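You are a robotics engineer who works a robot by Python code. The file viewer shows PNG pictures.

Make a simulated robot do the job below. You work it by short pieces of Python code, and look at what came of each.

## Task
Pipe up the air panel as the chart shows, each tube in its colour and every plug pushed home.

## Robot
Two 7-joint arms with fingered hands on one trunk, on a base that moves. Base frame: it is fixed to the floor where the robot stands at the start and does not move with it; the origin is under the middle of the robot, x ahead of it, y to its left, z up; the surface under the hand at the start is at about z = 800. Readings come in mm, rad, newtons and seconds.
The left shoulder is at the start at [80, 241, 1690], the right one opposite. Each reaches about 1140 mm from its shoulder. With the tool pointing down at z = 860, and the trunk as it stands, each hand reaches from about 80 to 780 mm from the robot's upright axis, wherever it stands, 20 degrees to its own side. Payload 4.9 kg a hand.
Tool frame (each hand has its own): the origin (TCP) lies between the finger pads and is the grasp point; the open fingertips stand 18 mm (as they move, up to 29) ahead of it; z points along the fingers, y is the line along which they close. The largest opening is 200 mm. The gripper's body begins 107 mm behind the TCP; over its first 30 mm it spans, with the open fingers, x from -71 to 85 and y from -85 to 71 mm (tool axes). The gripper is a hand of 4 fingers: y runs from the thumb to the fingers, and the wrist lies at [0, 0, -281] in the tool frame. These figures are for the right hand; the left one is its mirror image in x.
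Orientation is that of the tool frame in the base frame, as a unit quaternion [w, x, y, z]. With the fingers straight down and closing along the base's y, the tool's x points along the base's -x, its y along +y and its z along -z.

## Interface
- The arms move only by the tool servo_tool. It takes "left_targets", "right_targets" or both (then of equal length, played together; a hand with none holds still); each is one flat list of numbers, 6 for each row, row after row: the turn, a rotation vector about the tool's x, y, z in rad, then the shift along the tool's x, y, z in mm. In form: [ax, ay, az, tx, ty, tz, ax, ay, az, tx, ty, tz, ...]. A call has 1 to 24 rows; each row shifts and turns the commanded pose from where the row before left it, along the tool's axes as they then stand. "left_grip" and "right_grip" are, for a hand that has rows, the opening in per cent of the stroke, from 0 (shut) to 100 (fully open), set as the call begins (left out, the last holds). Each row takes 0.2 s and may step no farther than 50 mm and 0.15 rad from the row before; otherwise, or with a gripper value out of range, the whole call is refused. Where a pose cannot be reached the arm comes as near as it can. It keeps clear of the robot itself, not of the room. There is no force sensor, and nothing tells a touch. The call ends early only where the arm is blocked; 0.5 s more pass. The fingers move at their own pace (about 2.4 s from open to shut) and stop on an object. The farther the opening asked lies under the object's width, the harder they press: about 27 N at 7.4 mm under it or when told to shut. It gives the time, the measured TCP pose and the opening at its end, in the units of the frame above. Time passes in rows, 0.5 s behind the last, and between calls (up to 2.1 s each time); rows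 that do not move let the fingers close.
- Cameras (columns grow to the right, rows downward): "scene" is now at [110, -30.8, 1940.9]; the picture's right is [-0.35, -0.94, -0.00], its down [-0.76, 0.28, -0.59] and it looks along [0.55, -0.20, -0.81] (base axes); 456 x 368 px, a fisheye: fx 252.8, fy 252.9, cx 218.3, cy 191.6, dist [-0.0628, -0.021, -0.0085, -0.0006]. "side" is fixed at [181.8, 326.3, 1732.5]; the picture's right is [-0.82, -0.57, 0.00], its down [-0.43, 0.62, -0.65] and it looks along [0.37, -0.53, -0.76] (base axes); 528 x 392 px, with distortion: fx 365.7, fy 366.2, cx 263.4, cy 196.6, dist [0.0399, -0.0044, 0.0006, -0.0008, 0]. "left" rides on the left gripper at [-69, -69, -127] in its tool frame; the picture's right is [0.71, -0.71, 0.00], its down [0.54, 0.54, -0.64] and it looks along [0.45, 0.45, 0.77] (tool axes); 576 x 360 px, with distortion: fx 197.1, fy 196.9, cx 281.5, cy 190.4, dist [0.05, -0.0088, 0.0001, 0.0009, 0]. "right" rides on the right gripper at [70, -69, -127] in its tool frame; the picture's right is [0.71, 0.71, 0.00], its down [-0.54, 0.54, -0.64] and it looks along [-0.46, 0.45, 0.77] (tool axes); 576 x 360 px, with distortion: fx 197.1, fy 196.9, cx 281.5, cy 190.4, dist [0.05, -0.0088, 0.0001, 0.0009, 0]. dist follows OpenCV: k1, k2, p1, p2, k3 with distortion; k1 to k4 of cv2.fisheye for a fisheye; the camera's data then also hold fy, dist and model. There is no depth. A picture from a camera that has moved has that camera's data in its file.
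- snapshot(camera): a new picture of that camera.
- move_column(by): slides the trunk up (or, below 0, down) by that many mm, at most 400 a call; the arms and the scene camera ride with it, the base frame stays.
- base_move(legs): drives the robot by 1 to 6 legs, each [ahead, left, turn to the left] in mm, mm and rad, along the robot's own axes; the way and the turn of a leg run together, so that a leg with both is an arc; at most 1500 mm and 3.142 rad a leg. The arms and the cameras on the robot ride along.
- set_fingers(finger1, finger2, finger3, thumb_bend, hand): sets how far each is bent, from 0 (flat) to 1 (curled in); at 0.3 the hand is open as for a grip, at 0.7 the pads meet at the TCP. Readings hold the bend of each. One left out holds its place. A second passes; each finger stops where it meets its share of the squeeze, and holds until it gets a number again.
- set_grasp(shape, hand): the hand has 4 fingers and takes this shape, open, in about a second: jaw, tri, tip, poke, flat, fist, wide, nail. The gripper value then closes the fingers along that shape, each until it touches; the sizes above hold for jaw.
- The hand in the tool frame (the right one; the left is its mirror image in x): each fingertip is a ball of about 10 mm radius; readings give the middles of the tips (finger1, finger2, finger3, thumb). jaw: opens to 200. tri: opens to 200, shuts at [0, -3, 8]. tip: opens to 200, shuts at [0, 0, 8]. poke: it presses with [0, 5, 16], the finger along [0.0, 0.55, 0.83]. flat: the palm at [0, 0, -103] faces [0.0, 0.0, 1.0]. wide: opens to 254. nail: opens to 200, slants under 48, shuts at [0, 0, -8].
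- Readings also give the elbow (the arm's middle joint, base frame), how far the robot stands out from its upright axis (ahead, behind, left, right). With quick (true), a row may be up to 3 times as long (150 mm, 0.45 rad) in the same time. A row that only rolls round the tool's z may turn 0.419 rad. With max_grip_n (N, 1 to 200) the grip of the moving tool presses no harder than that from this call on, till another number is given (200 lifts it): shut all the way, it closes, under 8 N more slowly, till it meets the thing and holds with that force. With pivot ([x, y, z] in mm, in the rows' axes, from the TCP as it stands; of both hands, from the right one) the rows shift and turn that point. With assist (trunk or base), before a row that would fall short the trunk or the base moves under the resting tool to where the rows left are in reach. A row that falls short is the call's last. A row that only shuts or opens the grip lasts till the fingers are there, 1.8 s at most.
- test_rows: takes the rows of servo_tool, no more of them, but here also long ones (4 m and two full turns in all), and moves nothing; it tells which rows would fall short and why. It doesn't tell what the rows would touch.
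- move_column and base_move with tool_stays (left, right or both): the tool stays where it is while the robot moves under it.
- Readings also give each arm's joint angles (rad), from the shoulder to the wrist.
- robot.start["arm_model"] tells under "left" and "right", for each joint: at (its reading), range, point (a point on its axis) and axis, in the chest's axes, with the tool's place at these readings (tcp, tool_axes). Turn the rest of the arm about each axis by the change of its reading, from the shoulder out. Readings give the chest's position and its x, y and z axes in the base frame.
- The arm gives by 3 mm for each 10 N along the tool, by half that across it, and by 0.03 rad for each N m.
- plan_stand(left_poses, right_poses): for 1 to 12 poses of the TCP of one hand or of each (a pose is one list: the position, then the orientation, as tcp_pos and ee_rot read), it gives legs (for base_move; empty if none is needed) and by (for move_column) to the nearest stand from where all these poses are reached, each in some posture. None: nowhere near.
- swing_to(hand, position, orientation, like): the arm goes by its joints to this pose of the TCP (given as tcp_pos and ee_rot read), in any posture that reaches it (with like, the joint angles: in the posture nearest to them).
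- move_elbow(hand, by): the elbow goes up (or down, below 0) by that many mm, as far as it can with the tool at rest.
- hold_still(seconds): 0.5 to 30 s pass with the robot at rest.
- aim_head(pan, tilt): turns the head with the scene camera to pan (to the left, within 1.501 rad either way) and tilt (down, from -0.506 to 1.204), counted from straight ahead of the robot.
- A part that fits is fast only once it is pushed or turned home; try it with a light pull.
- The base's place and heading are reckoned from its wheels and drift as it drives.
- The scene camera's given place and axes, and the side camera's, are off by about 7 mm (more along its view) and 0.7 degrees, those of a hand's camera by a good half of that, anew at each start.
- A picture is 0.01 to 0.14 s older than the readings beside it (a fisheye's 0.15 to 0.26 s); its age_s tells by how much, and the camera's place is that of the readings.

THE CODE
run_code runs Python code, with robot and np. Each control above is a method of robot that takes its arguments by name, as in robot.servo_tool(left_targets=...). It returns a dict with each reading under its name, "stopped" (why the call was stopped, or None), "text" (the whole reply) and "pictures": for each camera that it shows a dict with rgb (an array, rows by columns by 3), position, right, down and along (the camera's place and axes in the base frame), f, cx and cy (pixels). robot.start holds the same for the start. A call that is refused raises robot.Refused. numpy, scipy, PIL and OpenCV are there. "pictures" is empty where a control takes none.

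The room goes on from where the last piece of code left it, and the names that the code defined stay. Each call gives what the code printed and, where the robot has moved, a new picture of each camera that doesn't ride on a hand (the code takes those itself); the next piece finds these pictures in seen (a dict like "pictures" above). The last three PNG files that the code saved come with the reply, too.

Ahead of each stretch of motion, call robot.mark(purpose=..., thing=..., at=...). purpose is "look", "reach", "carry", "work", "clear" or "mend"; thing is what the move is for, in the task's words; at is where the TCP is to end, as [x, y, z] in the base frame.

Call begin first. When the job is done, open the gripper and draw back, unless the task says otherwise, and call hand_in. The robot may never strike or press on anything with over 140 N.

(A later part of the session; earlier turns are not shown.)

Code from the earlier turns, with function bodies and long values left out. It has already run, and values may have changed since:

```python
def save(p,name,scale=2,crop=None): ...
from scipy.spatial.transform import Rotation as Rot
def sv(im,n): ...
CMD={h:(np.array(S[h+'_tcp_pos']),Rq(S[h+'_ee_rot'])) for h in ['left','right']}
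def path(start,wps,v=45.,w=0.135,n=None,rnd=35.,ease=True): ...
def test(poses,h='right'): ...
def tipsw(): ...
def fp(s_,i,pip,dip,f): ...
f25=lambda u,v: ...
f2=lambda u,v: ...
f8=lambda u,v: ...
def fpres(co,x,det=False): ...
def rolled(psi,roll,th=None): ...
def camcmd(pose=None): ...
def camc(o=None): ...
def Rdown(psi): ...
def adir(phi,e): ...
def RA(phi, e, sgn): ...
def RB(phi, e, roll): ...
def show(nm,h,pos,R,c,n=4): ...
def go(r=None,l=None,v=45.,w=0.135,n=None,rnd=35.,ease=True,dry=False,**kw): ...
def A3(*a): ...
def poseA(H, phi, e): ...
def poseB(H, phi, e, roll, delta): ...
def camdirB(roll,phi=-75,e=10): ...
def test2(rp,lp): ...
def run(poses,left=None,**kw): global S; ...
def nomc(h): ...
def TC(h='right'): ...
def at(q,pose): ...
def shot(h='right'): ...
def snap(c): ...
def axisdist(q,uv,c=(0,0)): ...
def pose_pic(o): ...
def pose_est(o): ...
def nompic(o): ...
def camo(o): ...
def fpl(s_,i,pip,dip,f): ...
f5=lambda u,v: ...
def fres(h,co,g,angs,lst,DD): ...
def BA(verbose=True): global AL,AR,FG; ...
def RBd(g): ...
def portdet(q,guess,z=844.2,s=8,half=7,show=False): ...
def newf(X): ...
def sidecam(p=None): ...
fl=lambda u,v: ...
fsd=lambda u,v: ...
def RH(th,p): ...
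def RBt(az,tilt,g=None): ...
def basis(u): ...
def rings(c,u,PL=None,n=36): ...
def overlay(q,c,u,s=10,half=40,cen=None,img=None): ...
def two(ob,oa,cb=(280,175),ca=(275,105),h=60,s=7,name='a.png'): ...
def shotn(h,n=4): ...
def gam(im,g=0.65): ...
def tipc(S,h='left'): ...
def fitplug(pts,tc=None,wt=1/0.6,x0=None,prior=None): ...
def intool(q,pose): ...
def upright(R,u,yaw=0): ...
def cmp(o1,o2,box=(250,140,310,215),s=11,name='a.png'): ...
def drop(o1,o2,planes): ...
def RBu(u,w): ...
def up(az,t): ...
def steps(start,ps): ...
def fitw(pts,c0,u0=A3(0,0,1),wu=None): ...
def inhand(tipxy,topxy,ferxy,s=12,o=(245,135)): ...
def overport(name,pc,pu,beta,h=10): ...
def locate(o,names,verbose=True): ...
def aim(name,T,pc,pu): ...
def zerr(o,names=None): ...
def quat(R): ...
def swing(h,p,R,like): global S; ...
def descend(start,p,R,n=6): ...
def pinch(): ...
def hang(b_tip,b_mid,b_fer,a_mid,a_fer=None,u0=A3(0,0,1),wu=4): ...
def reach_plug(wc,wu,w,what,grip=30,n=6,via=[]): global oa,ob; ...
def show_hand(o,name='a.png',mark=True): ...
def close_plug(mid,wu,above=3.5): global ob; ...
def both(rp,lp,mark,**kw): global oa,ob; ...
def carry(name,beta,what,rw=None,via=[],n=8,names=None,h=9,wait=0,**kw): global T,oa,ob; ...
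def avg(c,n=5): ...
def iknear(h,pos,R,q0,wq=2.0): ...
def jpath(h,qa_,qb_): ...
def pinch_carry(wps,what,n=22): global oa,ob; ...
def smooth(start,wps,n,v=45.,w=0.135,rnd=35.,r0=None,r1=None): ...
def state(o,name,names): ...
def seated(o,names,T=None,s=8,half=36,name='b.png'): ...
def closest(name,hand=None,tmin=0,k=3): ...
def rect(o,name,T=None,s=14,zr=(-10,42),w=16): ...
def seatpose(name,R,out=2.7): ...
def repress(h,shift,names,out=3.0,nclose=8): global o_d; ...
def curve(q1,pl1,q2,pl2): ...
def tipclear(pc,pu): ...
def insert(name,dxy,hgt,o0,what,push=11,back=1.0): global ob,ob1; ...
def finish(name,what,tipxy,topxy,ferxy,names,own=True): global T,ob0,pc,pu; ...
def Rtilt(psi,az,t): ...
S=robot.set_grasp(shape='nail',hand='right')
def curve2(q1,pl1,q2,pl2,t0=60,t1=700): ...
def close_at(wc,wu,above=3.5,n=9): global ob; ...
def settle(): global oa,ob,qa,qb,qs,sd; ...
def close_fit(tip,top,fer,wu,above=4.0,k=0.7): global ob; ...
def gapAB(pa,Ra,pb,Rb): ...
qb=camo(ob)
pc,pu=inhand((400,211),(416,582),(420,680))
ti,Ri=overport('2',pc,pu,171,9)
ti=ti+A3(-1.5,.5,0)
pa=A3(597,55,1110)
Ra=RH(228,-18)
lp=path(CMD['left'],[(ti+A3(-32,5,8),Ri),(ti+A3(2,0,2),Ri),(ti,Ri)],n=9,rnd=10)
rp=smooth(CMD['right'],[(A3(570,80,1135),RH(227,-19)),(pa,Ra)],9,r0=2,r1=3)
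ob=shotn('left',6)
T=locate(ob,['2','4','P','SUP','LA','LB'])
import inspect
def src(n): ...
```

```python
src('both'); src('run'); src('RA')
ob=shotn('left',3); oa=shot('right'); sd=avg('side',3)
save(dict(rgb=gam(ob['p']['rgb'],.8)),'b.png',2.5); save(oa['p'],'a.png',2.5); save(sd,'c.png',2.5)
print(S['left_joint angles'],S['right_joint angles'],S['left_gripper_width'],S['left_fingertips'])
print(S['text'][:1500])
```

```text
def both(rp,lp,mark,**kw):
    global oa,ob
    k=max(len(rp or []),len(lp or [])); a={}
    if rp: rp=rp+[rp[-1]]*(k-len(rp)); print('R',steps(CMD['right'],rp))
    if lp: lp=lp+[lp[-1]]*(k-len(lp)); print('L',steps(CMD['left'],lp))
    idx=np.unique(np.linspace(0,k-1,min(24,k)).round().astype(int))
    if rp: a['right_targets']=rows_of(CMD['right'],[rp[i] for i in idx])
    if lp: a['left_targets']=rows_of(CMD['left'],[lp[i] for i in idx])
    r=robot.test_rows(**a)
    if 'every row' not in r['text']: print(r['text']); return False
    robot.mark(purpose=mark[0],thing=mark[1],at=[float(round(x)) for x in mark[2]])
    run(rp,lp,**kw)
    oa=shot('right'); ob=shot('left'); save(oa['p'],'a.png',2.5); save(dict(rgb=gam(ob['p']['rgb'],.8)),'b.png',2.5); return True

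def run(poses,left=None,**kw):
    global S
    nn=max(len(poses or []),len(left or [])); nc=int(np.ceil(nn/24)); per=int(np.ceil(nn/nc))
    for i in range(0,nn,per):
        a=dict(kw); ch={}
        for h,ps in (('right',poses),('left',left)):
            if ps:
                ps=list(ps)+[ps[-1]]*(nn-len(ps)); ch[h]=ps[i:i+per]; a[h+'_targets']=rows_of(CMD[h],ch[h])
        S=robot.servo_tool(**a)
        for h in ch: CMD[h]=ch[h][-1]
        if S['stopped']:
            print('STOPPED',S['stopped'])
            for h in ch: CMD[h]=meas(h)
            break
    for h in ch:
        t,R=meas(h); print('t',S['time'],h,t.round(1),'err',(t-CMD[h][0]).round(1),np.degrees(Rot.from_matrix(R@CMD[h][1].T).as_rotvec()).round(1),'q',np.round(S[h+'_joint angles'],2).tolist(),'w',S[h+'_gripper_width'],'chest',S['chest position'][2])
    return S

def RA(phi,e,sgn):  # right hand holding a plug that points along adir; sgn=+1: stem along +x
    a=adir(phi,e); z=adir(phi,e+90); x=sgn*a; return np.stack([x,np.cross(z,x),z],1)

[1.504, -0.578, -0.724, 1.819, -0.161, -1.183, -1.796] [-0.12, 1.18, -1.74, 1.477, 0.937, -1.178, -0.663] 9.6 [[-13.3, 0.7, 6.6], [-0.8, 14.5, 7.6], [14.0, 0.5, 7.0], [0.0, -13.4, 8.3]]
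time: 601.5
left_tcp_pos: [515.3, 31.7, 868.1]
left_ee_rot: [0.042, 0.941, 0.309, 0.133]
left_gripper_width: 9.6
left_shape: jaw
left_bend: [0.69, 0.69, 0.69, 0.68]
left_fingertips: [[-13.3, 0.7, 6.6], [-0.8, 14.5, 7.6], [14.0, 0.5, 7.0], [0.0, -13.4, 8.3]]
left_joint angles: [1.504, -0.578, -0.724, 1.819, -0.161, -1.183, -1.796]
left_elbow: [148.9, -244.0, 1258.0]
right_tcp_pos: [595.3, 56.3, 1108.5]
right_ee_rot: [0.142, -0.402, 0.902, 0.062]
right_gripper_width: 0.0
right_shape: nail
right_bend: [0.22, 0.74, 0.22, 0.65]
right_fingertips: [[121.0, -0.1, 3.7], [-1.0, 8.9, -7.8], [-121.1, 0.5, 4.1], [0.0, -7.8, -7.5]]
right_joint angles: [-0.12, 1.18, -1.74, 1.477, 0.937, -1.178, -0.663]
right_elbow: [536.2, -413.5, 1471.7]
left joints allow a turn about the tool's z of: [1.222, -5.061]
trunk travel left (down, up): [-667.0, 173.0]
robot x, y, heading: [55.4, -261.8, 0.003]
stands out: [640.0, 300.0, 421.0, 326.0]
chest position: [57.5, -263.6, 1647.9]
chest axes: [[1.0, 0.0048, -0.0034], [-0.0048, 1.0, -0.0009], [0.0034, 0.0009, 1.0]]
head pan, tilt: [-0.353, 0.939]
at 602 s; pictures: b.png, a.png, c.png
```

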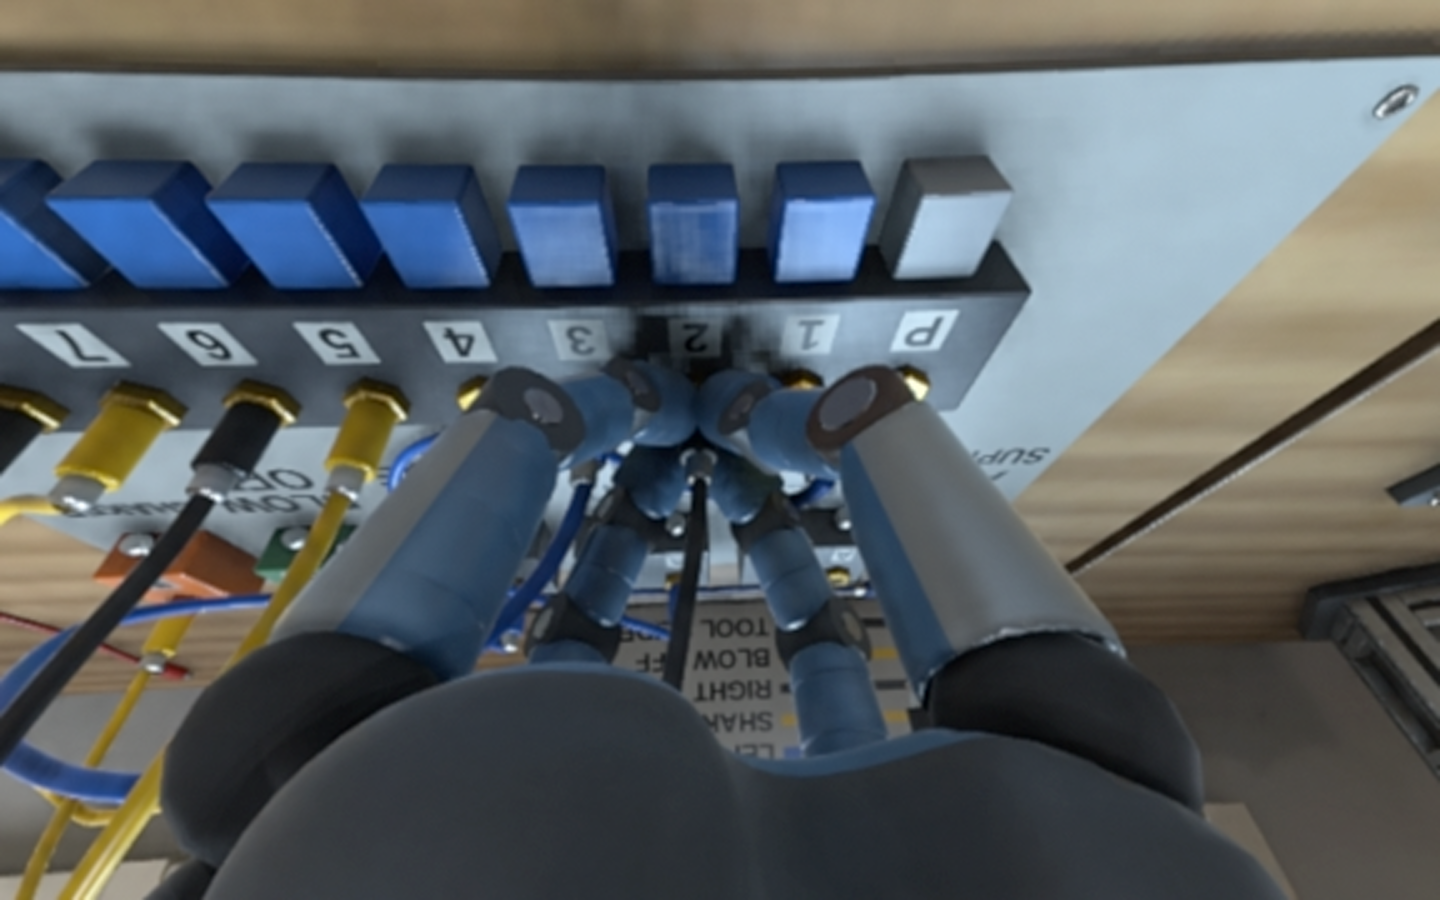

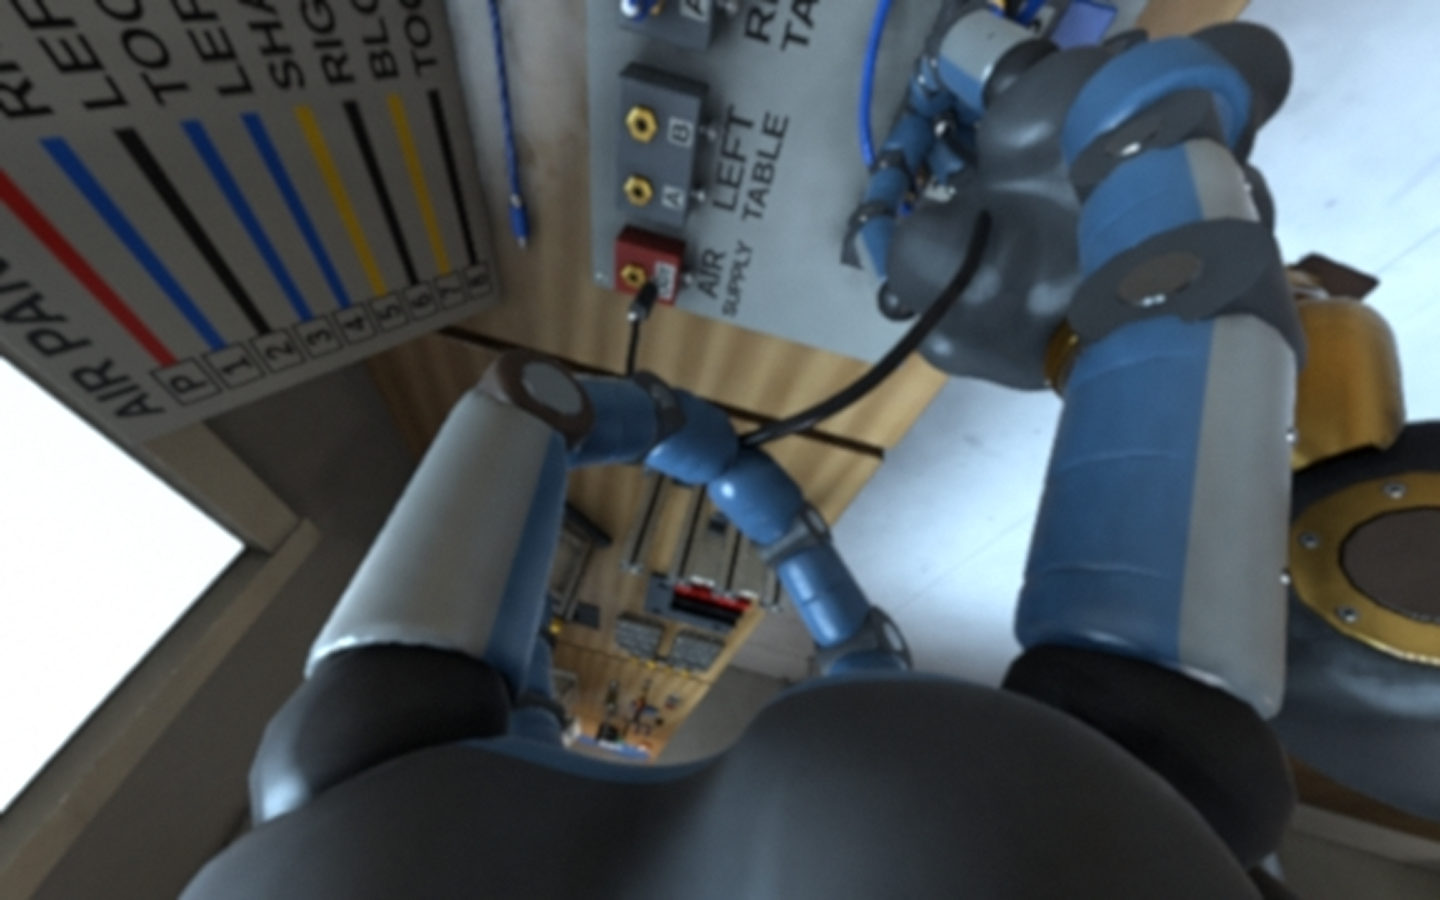

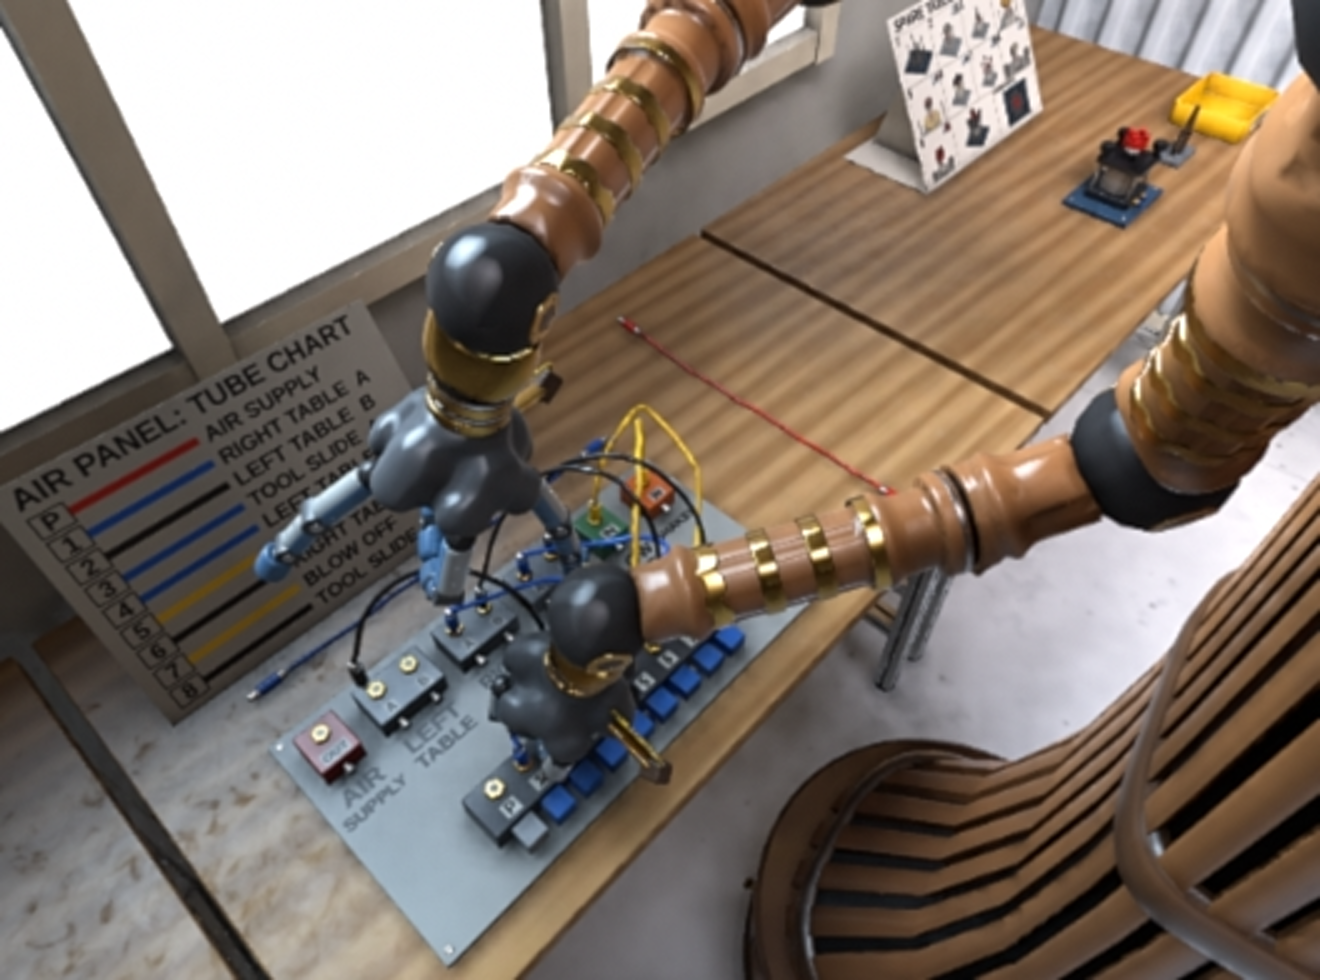

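```python
t0,R0=CMD['left']
Rw=lambda beta,t: RBu(A3(0,0,1),up(beta,t))
print(np.degrees(Rot.from_matrix(R0.T@Rw(171,14)).as_rotvec()).round(1))
lp=[(t0,R0)]*2+path((t0,R0),[(t0+A3(-4,0,30),R0),(A3(478,38,922),Rw(168,18)),(A3(452,55,942),Rw(160,22))],n=6,rnd=10)
for p,R in lp: print(p.round(0))
both(None,lp,('clear','black tube plug in port 2',lp[-1][0]),left_grip=17)
ob=shotn('left',4); save(dict(rgb=gam(ob['p']['rgb'],.8)),'b.png',2.5)
T=locate(ob,['P','4'])
sv(np.hstack([rect(ob,n_,T,9,(-16,50),15) for n_ in ['3','2','1']]),'a.png')
sd=avg('side',2); save(sd,'c.png',2.5)
```

```text
[-0.5 -3.1  0. ]
[513.  33. 868.]
[513.  33. 868.]
[511.  33. 880.]
[503.  34. 901.]
[485.  37. 916.]
[470.  43. 928.]
[458.  51. 937.]
[452.  55. 942.]
L (np.float64(23.6), np.float64(0.073))
t 604.4 left [455.2  53.  943.8] err [ 3.2 -2.   1.8] [ 0.3 -0.4  0.3] q [1.38, -0.6, -0.48, 2.08, 0.11, -1.43, -2.13] w 33.6 chest 1650.1
P [0.6 0.9] 80; 4 [7. 7.] 7; 
corr [-0.17 -0.66 -0.21 -0.16  0.07 -0.09] true-cmd [ 1.29 -1.74  0.29] res [-0.3 -0.1]
at 605 s; pictures: scene, side, b.png, a.png, c.png
```

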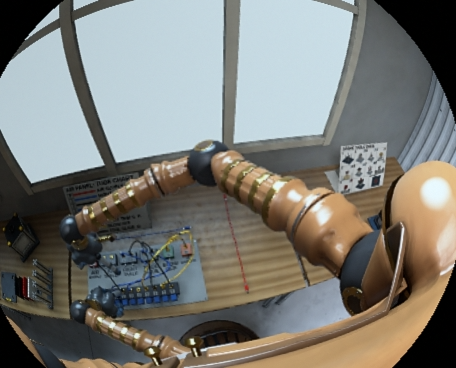

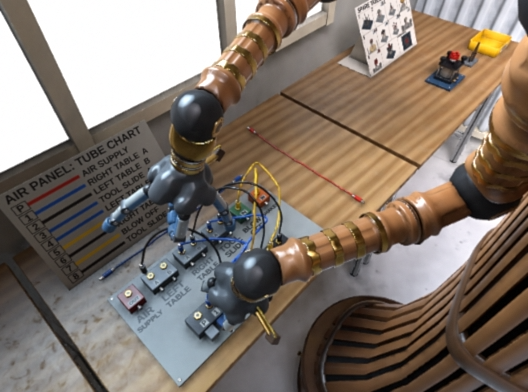

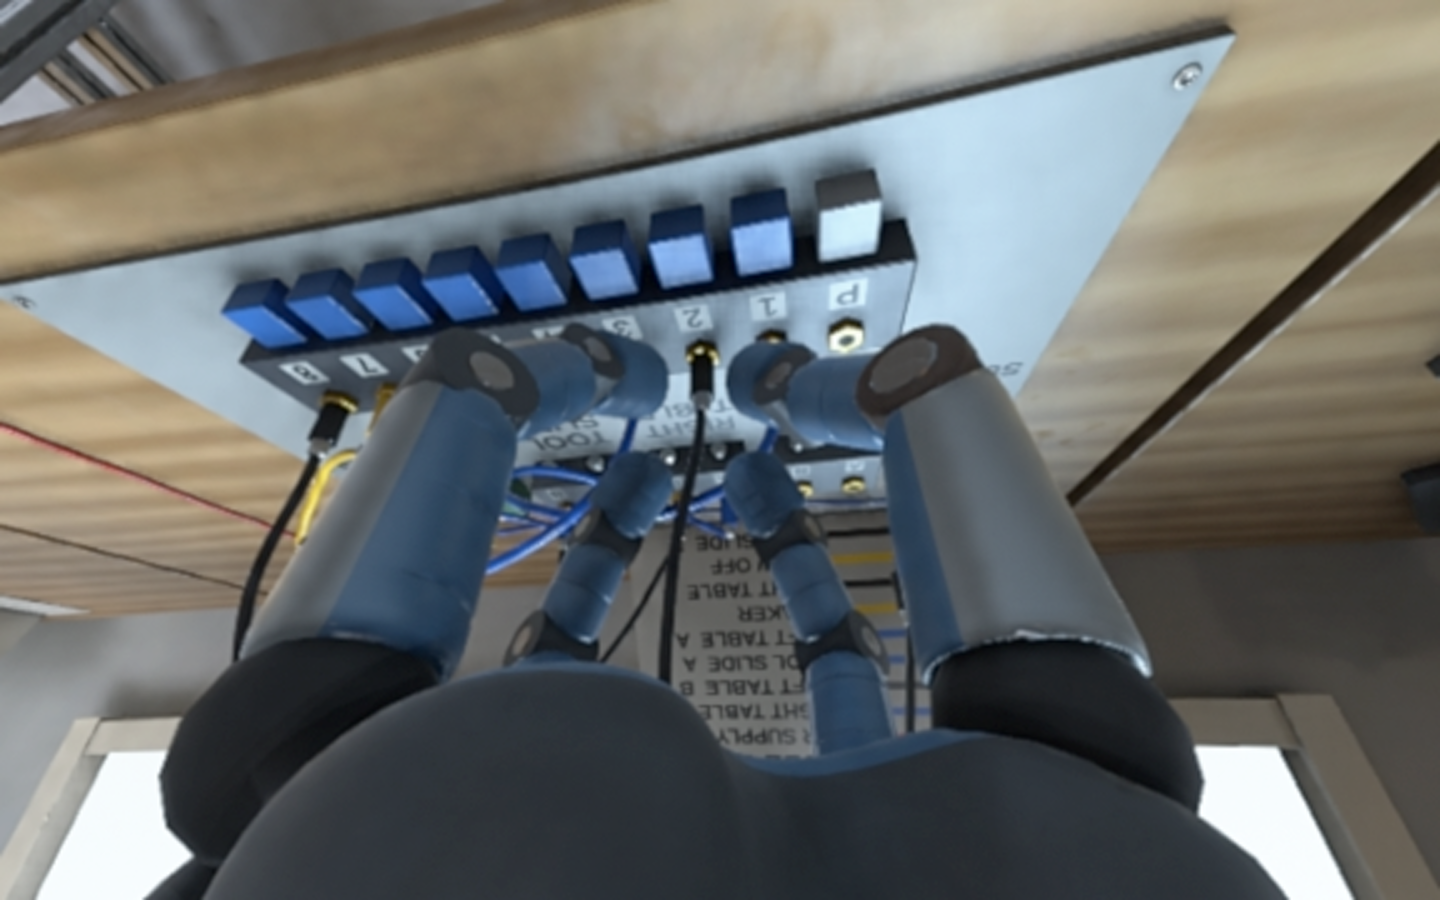

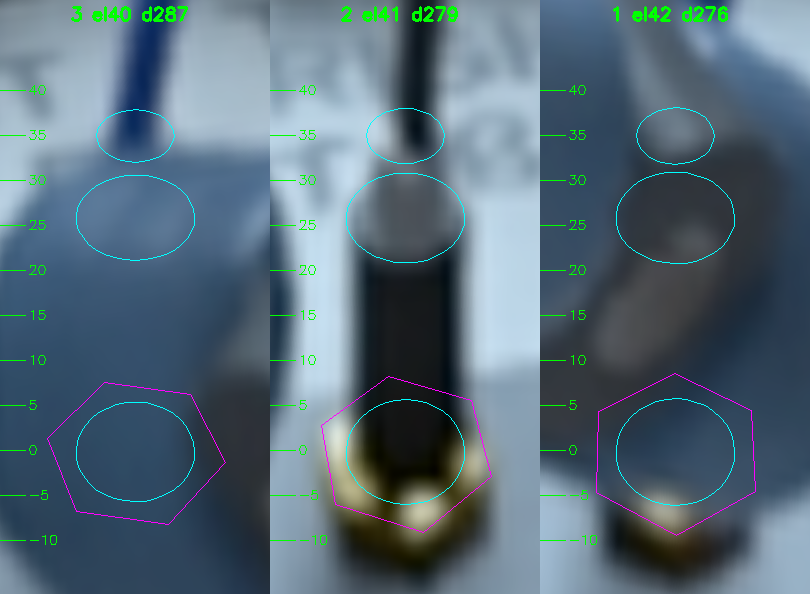

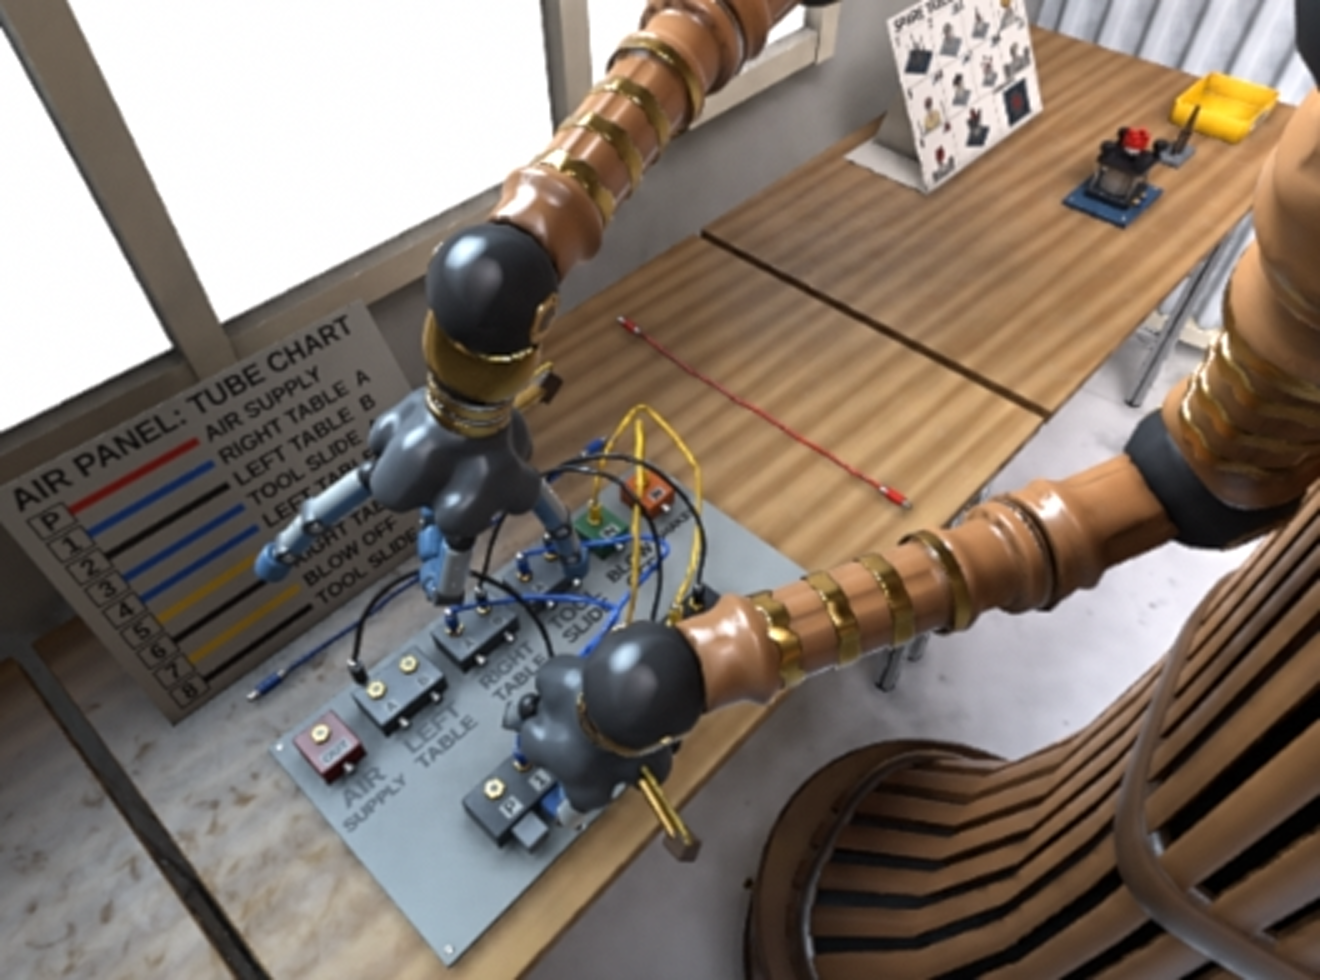

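```python
oa=shot('right'); qa=camo(oa); qs=sidecam(sd)
wc,wu=fitw([(qa,22,f25(640,313),.7),(qa,0,f25(648,295),.7),(qs,22,f25(355,661),.7),(qs,0,f25(357,674),.7)],A3(660,125,935),wu=20)
for beta in (72,80):
    lp=smooth(CMD['left'],[(A3(450,130,985),Rw(140,26)),(A3(570,215,990),Rw(105,30)),(A3(690,192,985),Rw(beta,30))],14,r0=4,r1=4)
    print(beta,steps(CMD['left'],lp)); test(lp,'left')
    q=np.array(S['left_joint angles'])
    for p,R in lp: q,e=iknear('left',p,R,q)
    print(q.round(2),e)
pa,Ra=A3(595,30,1105),RH(228,-18)
for p,R in lp[::2]+[lp[-1]]: gapAB(pa,Ra,p,R)
```

```text
c [675.4 118.3 937.2] u [-0.024 -0.035  0.999] tilt 2.5 az -125.0 res [-0.7  0.4 -0.1 -0.1 -0.2  0.7  1.3  0.  -0.5 -0.7]
72 (np.float64(36.9), np.float64(0.155))
every row is in reach
left fingertips at the last pose, as now bent (base frame): [[678.0, 209.0, 970.0], [668.0, 177.0, 989.0], [704.0, 165.0, 988.0], [714.0, 197.0, 970.0]]
[ 0.82  0.66 -0.66  0.89  0.8  -1.76 -2.98] 0.0007463329556328724
80 (np.float64(37.1), np.float64(0.141))
every row is in reach
left fingertips at the last pose, as now bent (base frame): [[675.0, 207.0, 970.0], [670.0, 174.0, 989.0], [707.0, 167.0, 988.0], [713.0, 200.0, 970.0]]
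[ 0.86  0.61 -0.63  0.96  0.8  -1.75 -2.86] 0.0006784824699802546
f1 s74 82; f1m s128 101; f3 s111 203; f3m s157 201; tcp s103 121; k2 s165 106; kt s130 172
f1 s44 109; f1m s98 125; f3 s92 194; f3m s135 186; tcp s78 123; k2 s141 98; kt s102 184
f1 s-5 174; f1m s49 159; f3 s66 171; f3m s104 175; tcp s40 137; k2 s103 107; kt s58 192
f1 s-29 202; f1m s24 204; f3 s71 134; f3m s103 151; tcp s30 144; k2 s90 117; kt s45 200
f1 s-55 232; f1m s-2 253; f3 s73 107; f3m s99 140; tcp s17 163; k2 s73 141; kt s32 217
f1 s-62 249; f1m s-8 269; f3 s90 72; f3m s112 119; tcp s22 161; k2 s72 159; kt s39 204
f1 s-68 261; f1m s-13 281; f3 s94 67; f3m s114 120; tcp s21 171; k2 s68 176; kt s41 205
f1 s-68 262; f1m s-13 282; f3 s94 67; f3m s114 120; tcp s21 171; k2 s67 177; kt s41 205
at 605 s; pictures: scene, side
```

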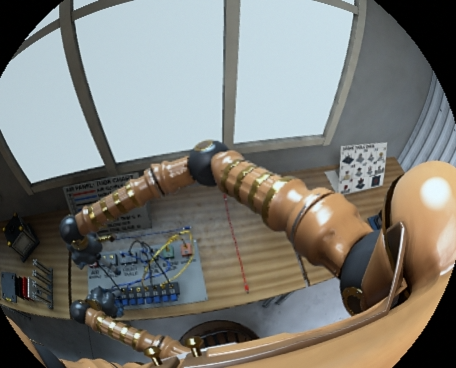

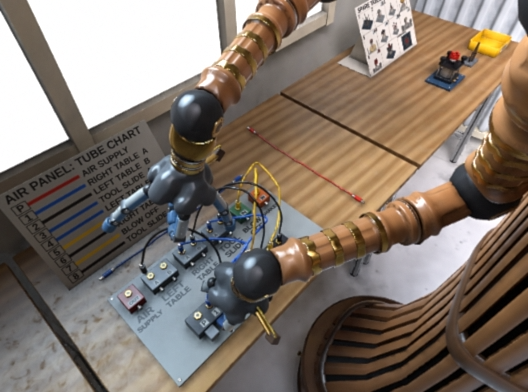

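```python
lp=smooth(CMD['left'],[(A3(455,135,980),Rw(140,26)),(A3(570,220,988),Rw(108,30)),(A3(692,200,982),Rw(78,30))],15,r0=4,r1=4)
pa,Ra=CMD['right']
for p,R in lp[2::3]+[lp[-1]]: gapAB(pa,Ra,p,R)
ok=both(None,lp,('reach','far plug of the black tube',wc+A3(0,0,4)),left_grip=28)
if ok: settle()
```

```text
f1 s57 84; f1m s111 109; f3 s104 200; f3m s147 194; tcp s90 119; k2 s153 100; kt s114 175
f1 s1 169; f1m s55 150; f3 s83 154; f3m s119 157; tcp s51 117; k2 s113 96; kt s68 182
f1 s-36 216; f1m s17 224; f3 s86 104; f3m s113 131; tcp s33 139; k2 s91 127; kt s47 194
f1 s-48 241; f1m s6 256; f3 s107 59; f3m s128 105; tcp s37 141; k2 s86 154; kt s56 181
f1 s-55 253; f1m s0 273; f3 s110 57; f3m s129 109; tcp s35 152; k2 s81 171; kt s56 185
f1 s-55 253; f1m s0 273; f3 s110 57; f3m s129 109; tcp s35 152; k2 s81 171; kt s56 185
L (np.float64(33.1), np.float64(0.131))
t 608.5 left [693.8 199.5 983.3] err [ 1.8 -0.5  1.3] [-0.3 -0.2 -0. ] q [0.87, 0.64, -0.67, 0.94, 0.83, -1.74, -2.89] w 54.7 chest 1648.6
frames 3
at 609 s; pictures: scene, side, a.png, b.png, c.png
```

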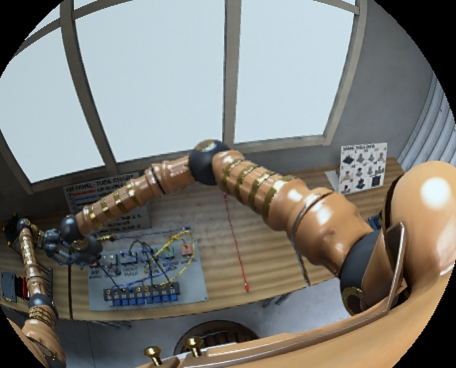

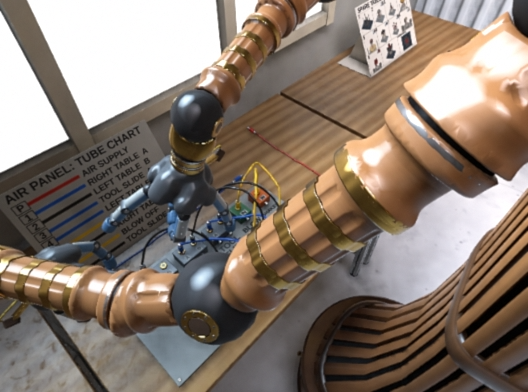

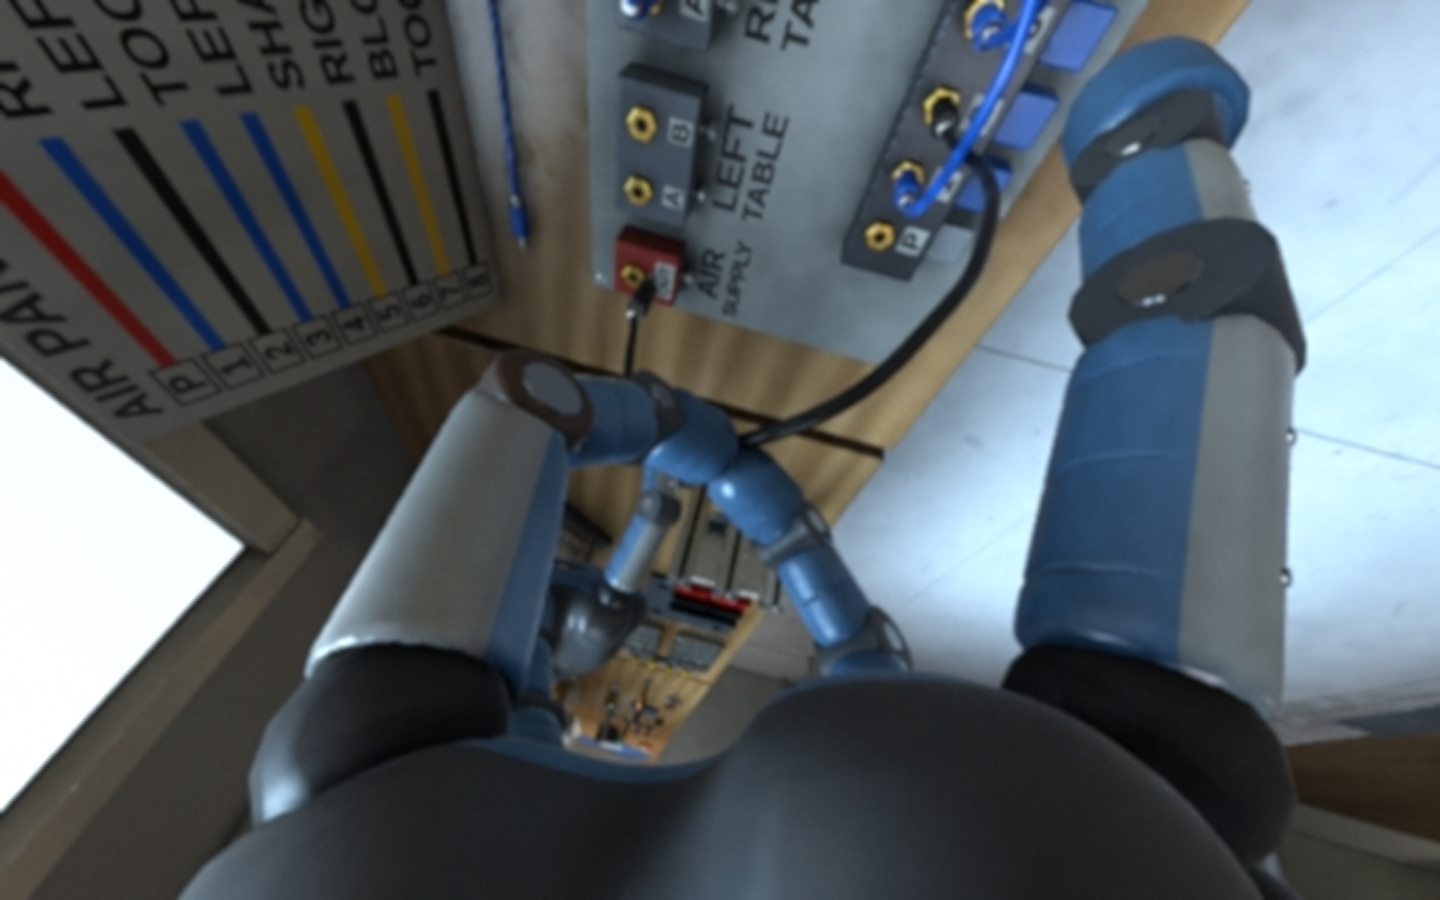

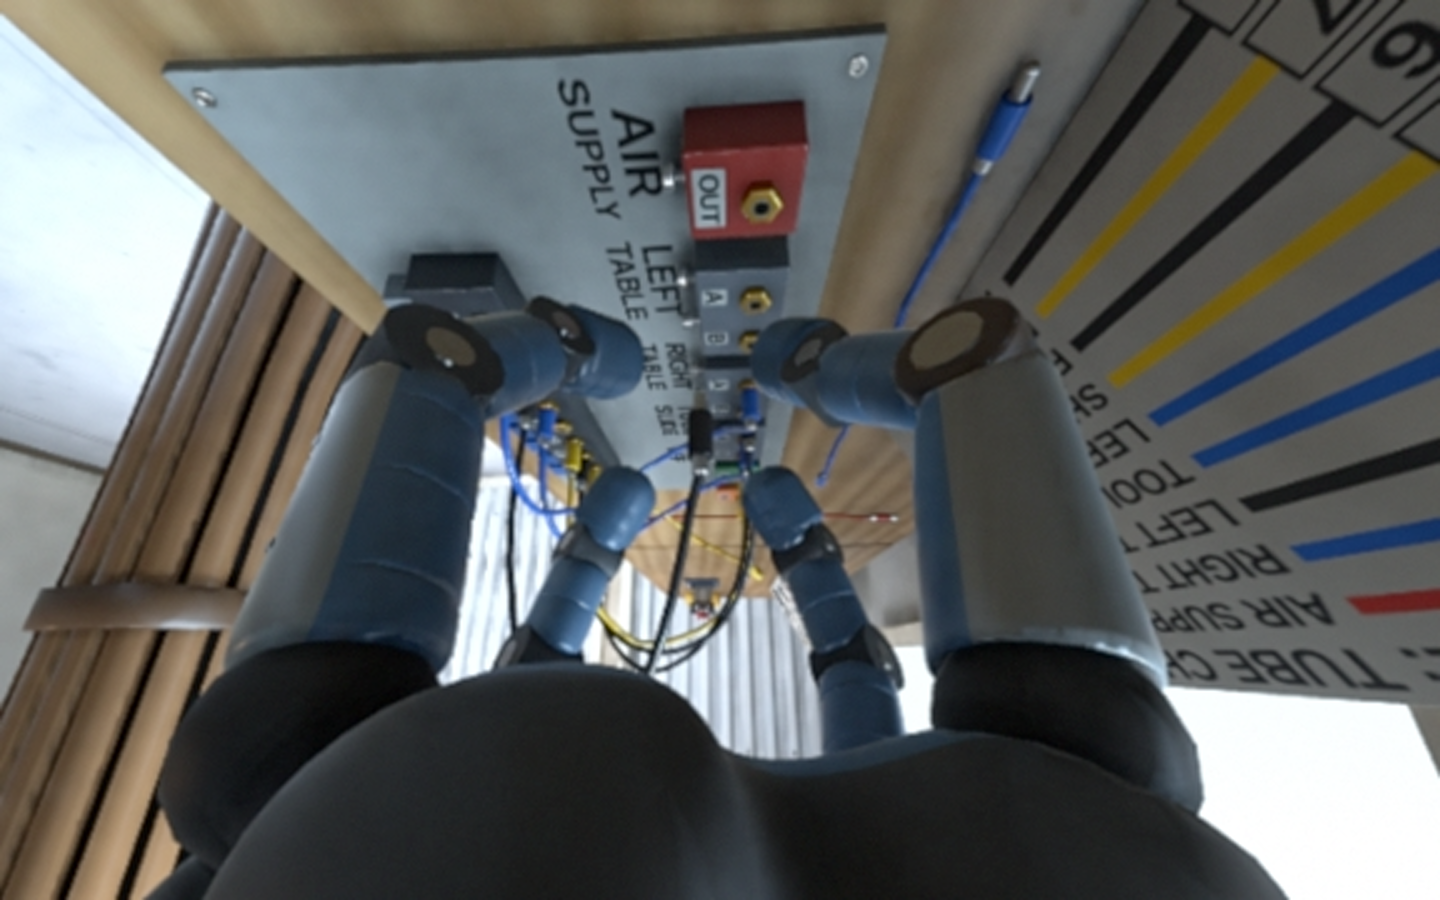

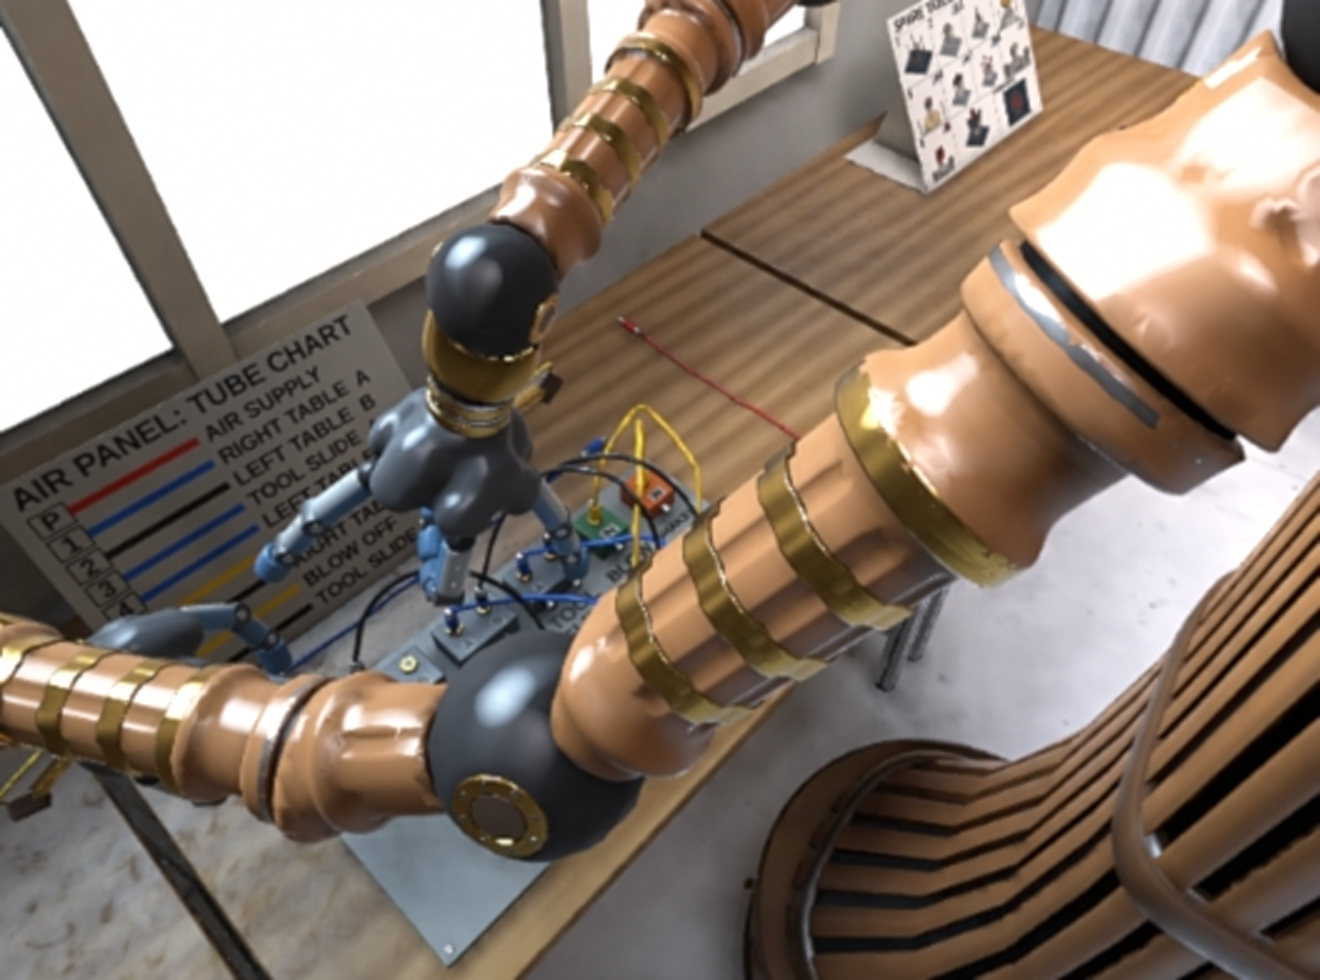

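```python
wc,wu=fitw([(qb,-22.9,f25(699,393),.7),(qb,0,f25(700,432),.5),(qb,22,f25(700,470),.5),(qa,22,f25(636,313),.7),(qa,0,f25(644,296),.7),(qs,22,f25(356,665),.9)],A3(675,118,937),wu=20)
w=up(78,29); Rg=RBu(wu,w); gapAB(*CMD['right'],wc+4*wu-8*Rg[:,2],Rg)
ok=reach_plug(wc,wu,w,'far plug of the black tube',grip=28,n=6)
```

```text
c [676.5 118.8 936.8] u [ 0.003 -0.014  1.   ] tilt 0.8 az -79.0 res [ 0.5 -0.2 -0.  -0.5  0.1  0.6  0.3  0.6  1.4 -0.7 -1.5 -1.3  0.1 -0.3]
f1 s18 195; f1m s73 188; f3 s180 27; f3m s200 86; tcp s107 93; k2 s152 136; kt s128 134
in-hand tilt 29.8
(np.float64(19.9), np.float64(0.007))
every row is in reach
left fingertips at the last pose, as now bent (base frame): [[658.0, 146.0, 929.0], [648.0, 100.0, 955.0], [701.0, 89.0, 954.0], [709.0, 136.0, 929.0]]
t 610.4 left [679.4 122.2 948.7] err [ 2.1 -0.3  0.9] [-0.3 -0.1  0.3] q [0.85, 0.5, -0.7, 1.09, 0.77, -1.71, -2.79] w 54.7 chest 1648.6
at 610 s; pictures: scene, side, a.png
```

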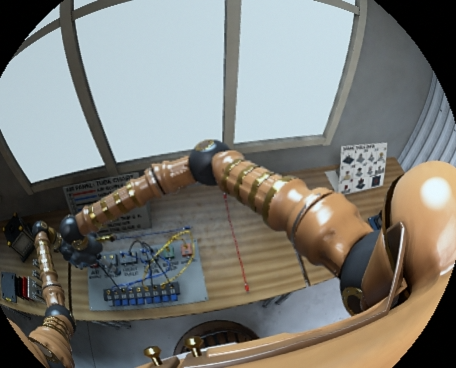

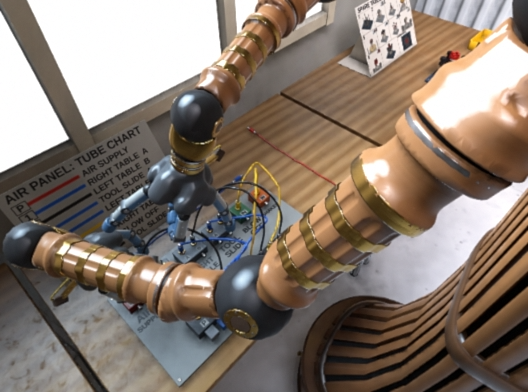

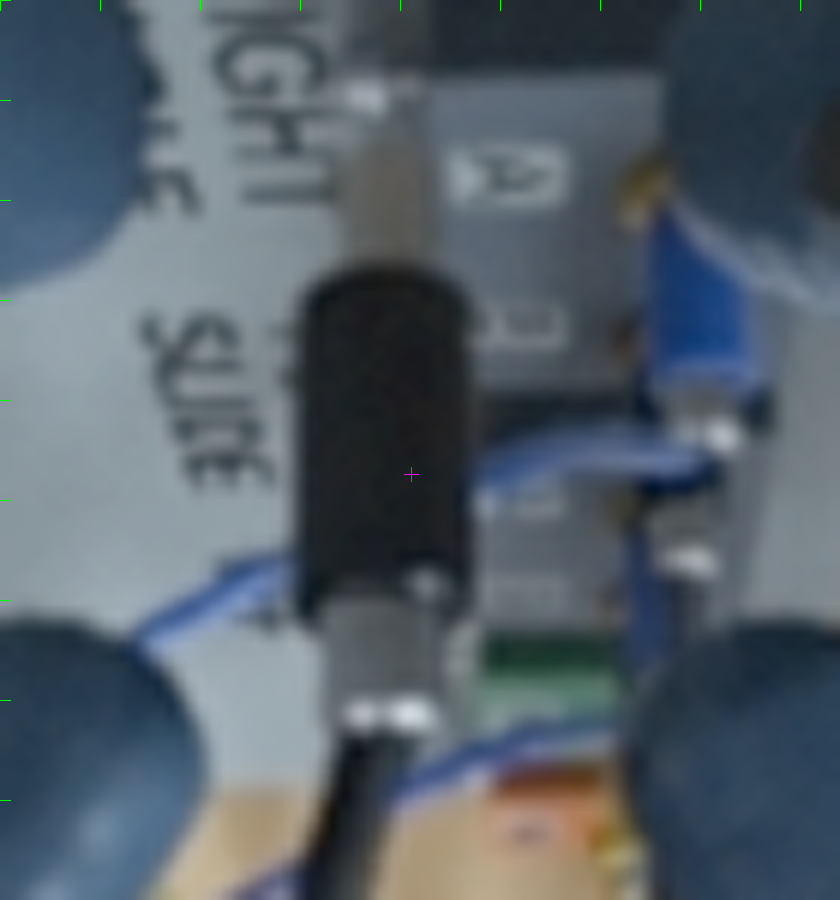

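```python
close_fit((388,168),(385,612),(385,728),wu,4.0,0.4)
```

```text
size [-2.7 -0.3  9.1] plane [-2.1  0.3 10.2] shift [-0.9  1.5 -1.7]
t 612.7 left [679.6 123.1 952. ] err [ 3.9 -0.2  2.5] [-0.3 -0.1  0.3] q [0.86, 0.5, -0.7, 1.1, 0.77, -1.71, -2.78] w 13.5 chest 1648.6
[[-15.4, 0.3, 7.3], [-0.3, 11.6, 7.1], [11.7, -0.2, 6.4], [0.0, -15.0, 7.1]]
at 613 s; pictures: scene, side, a.png
```

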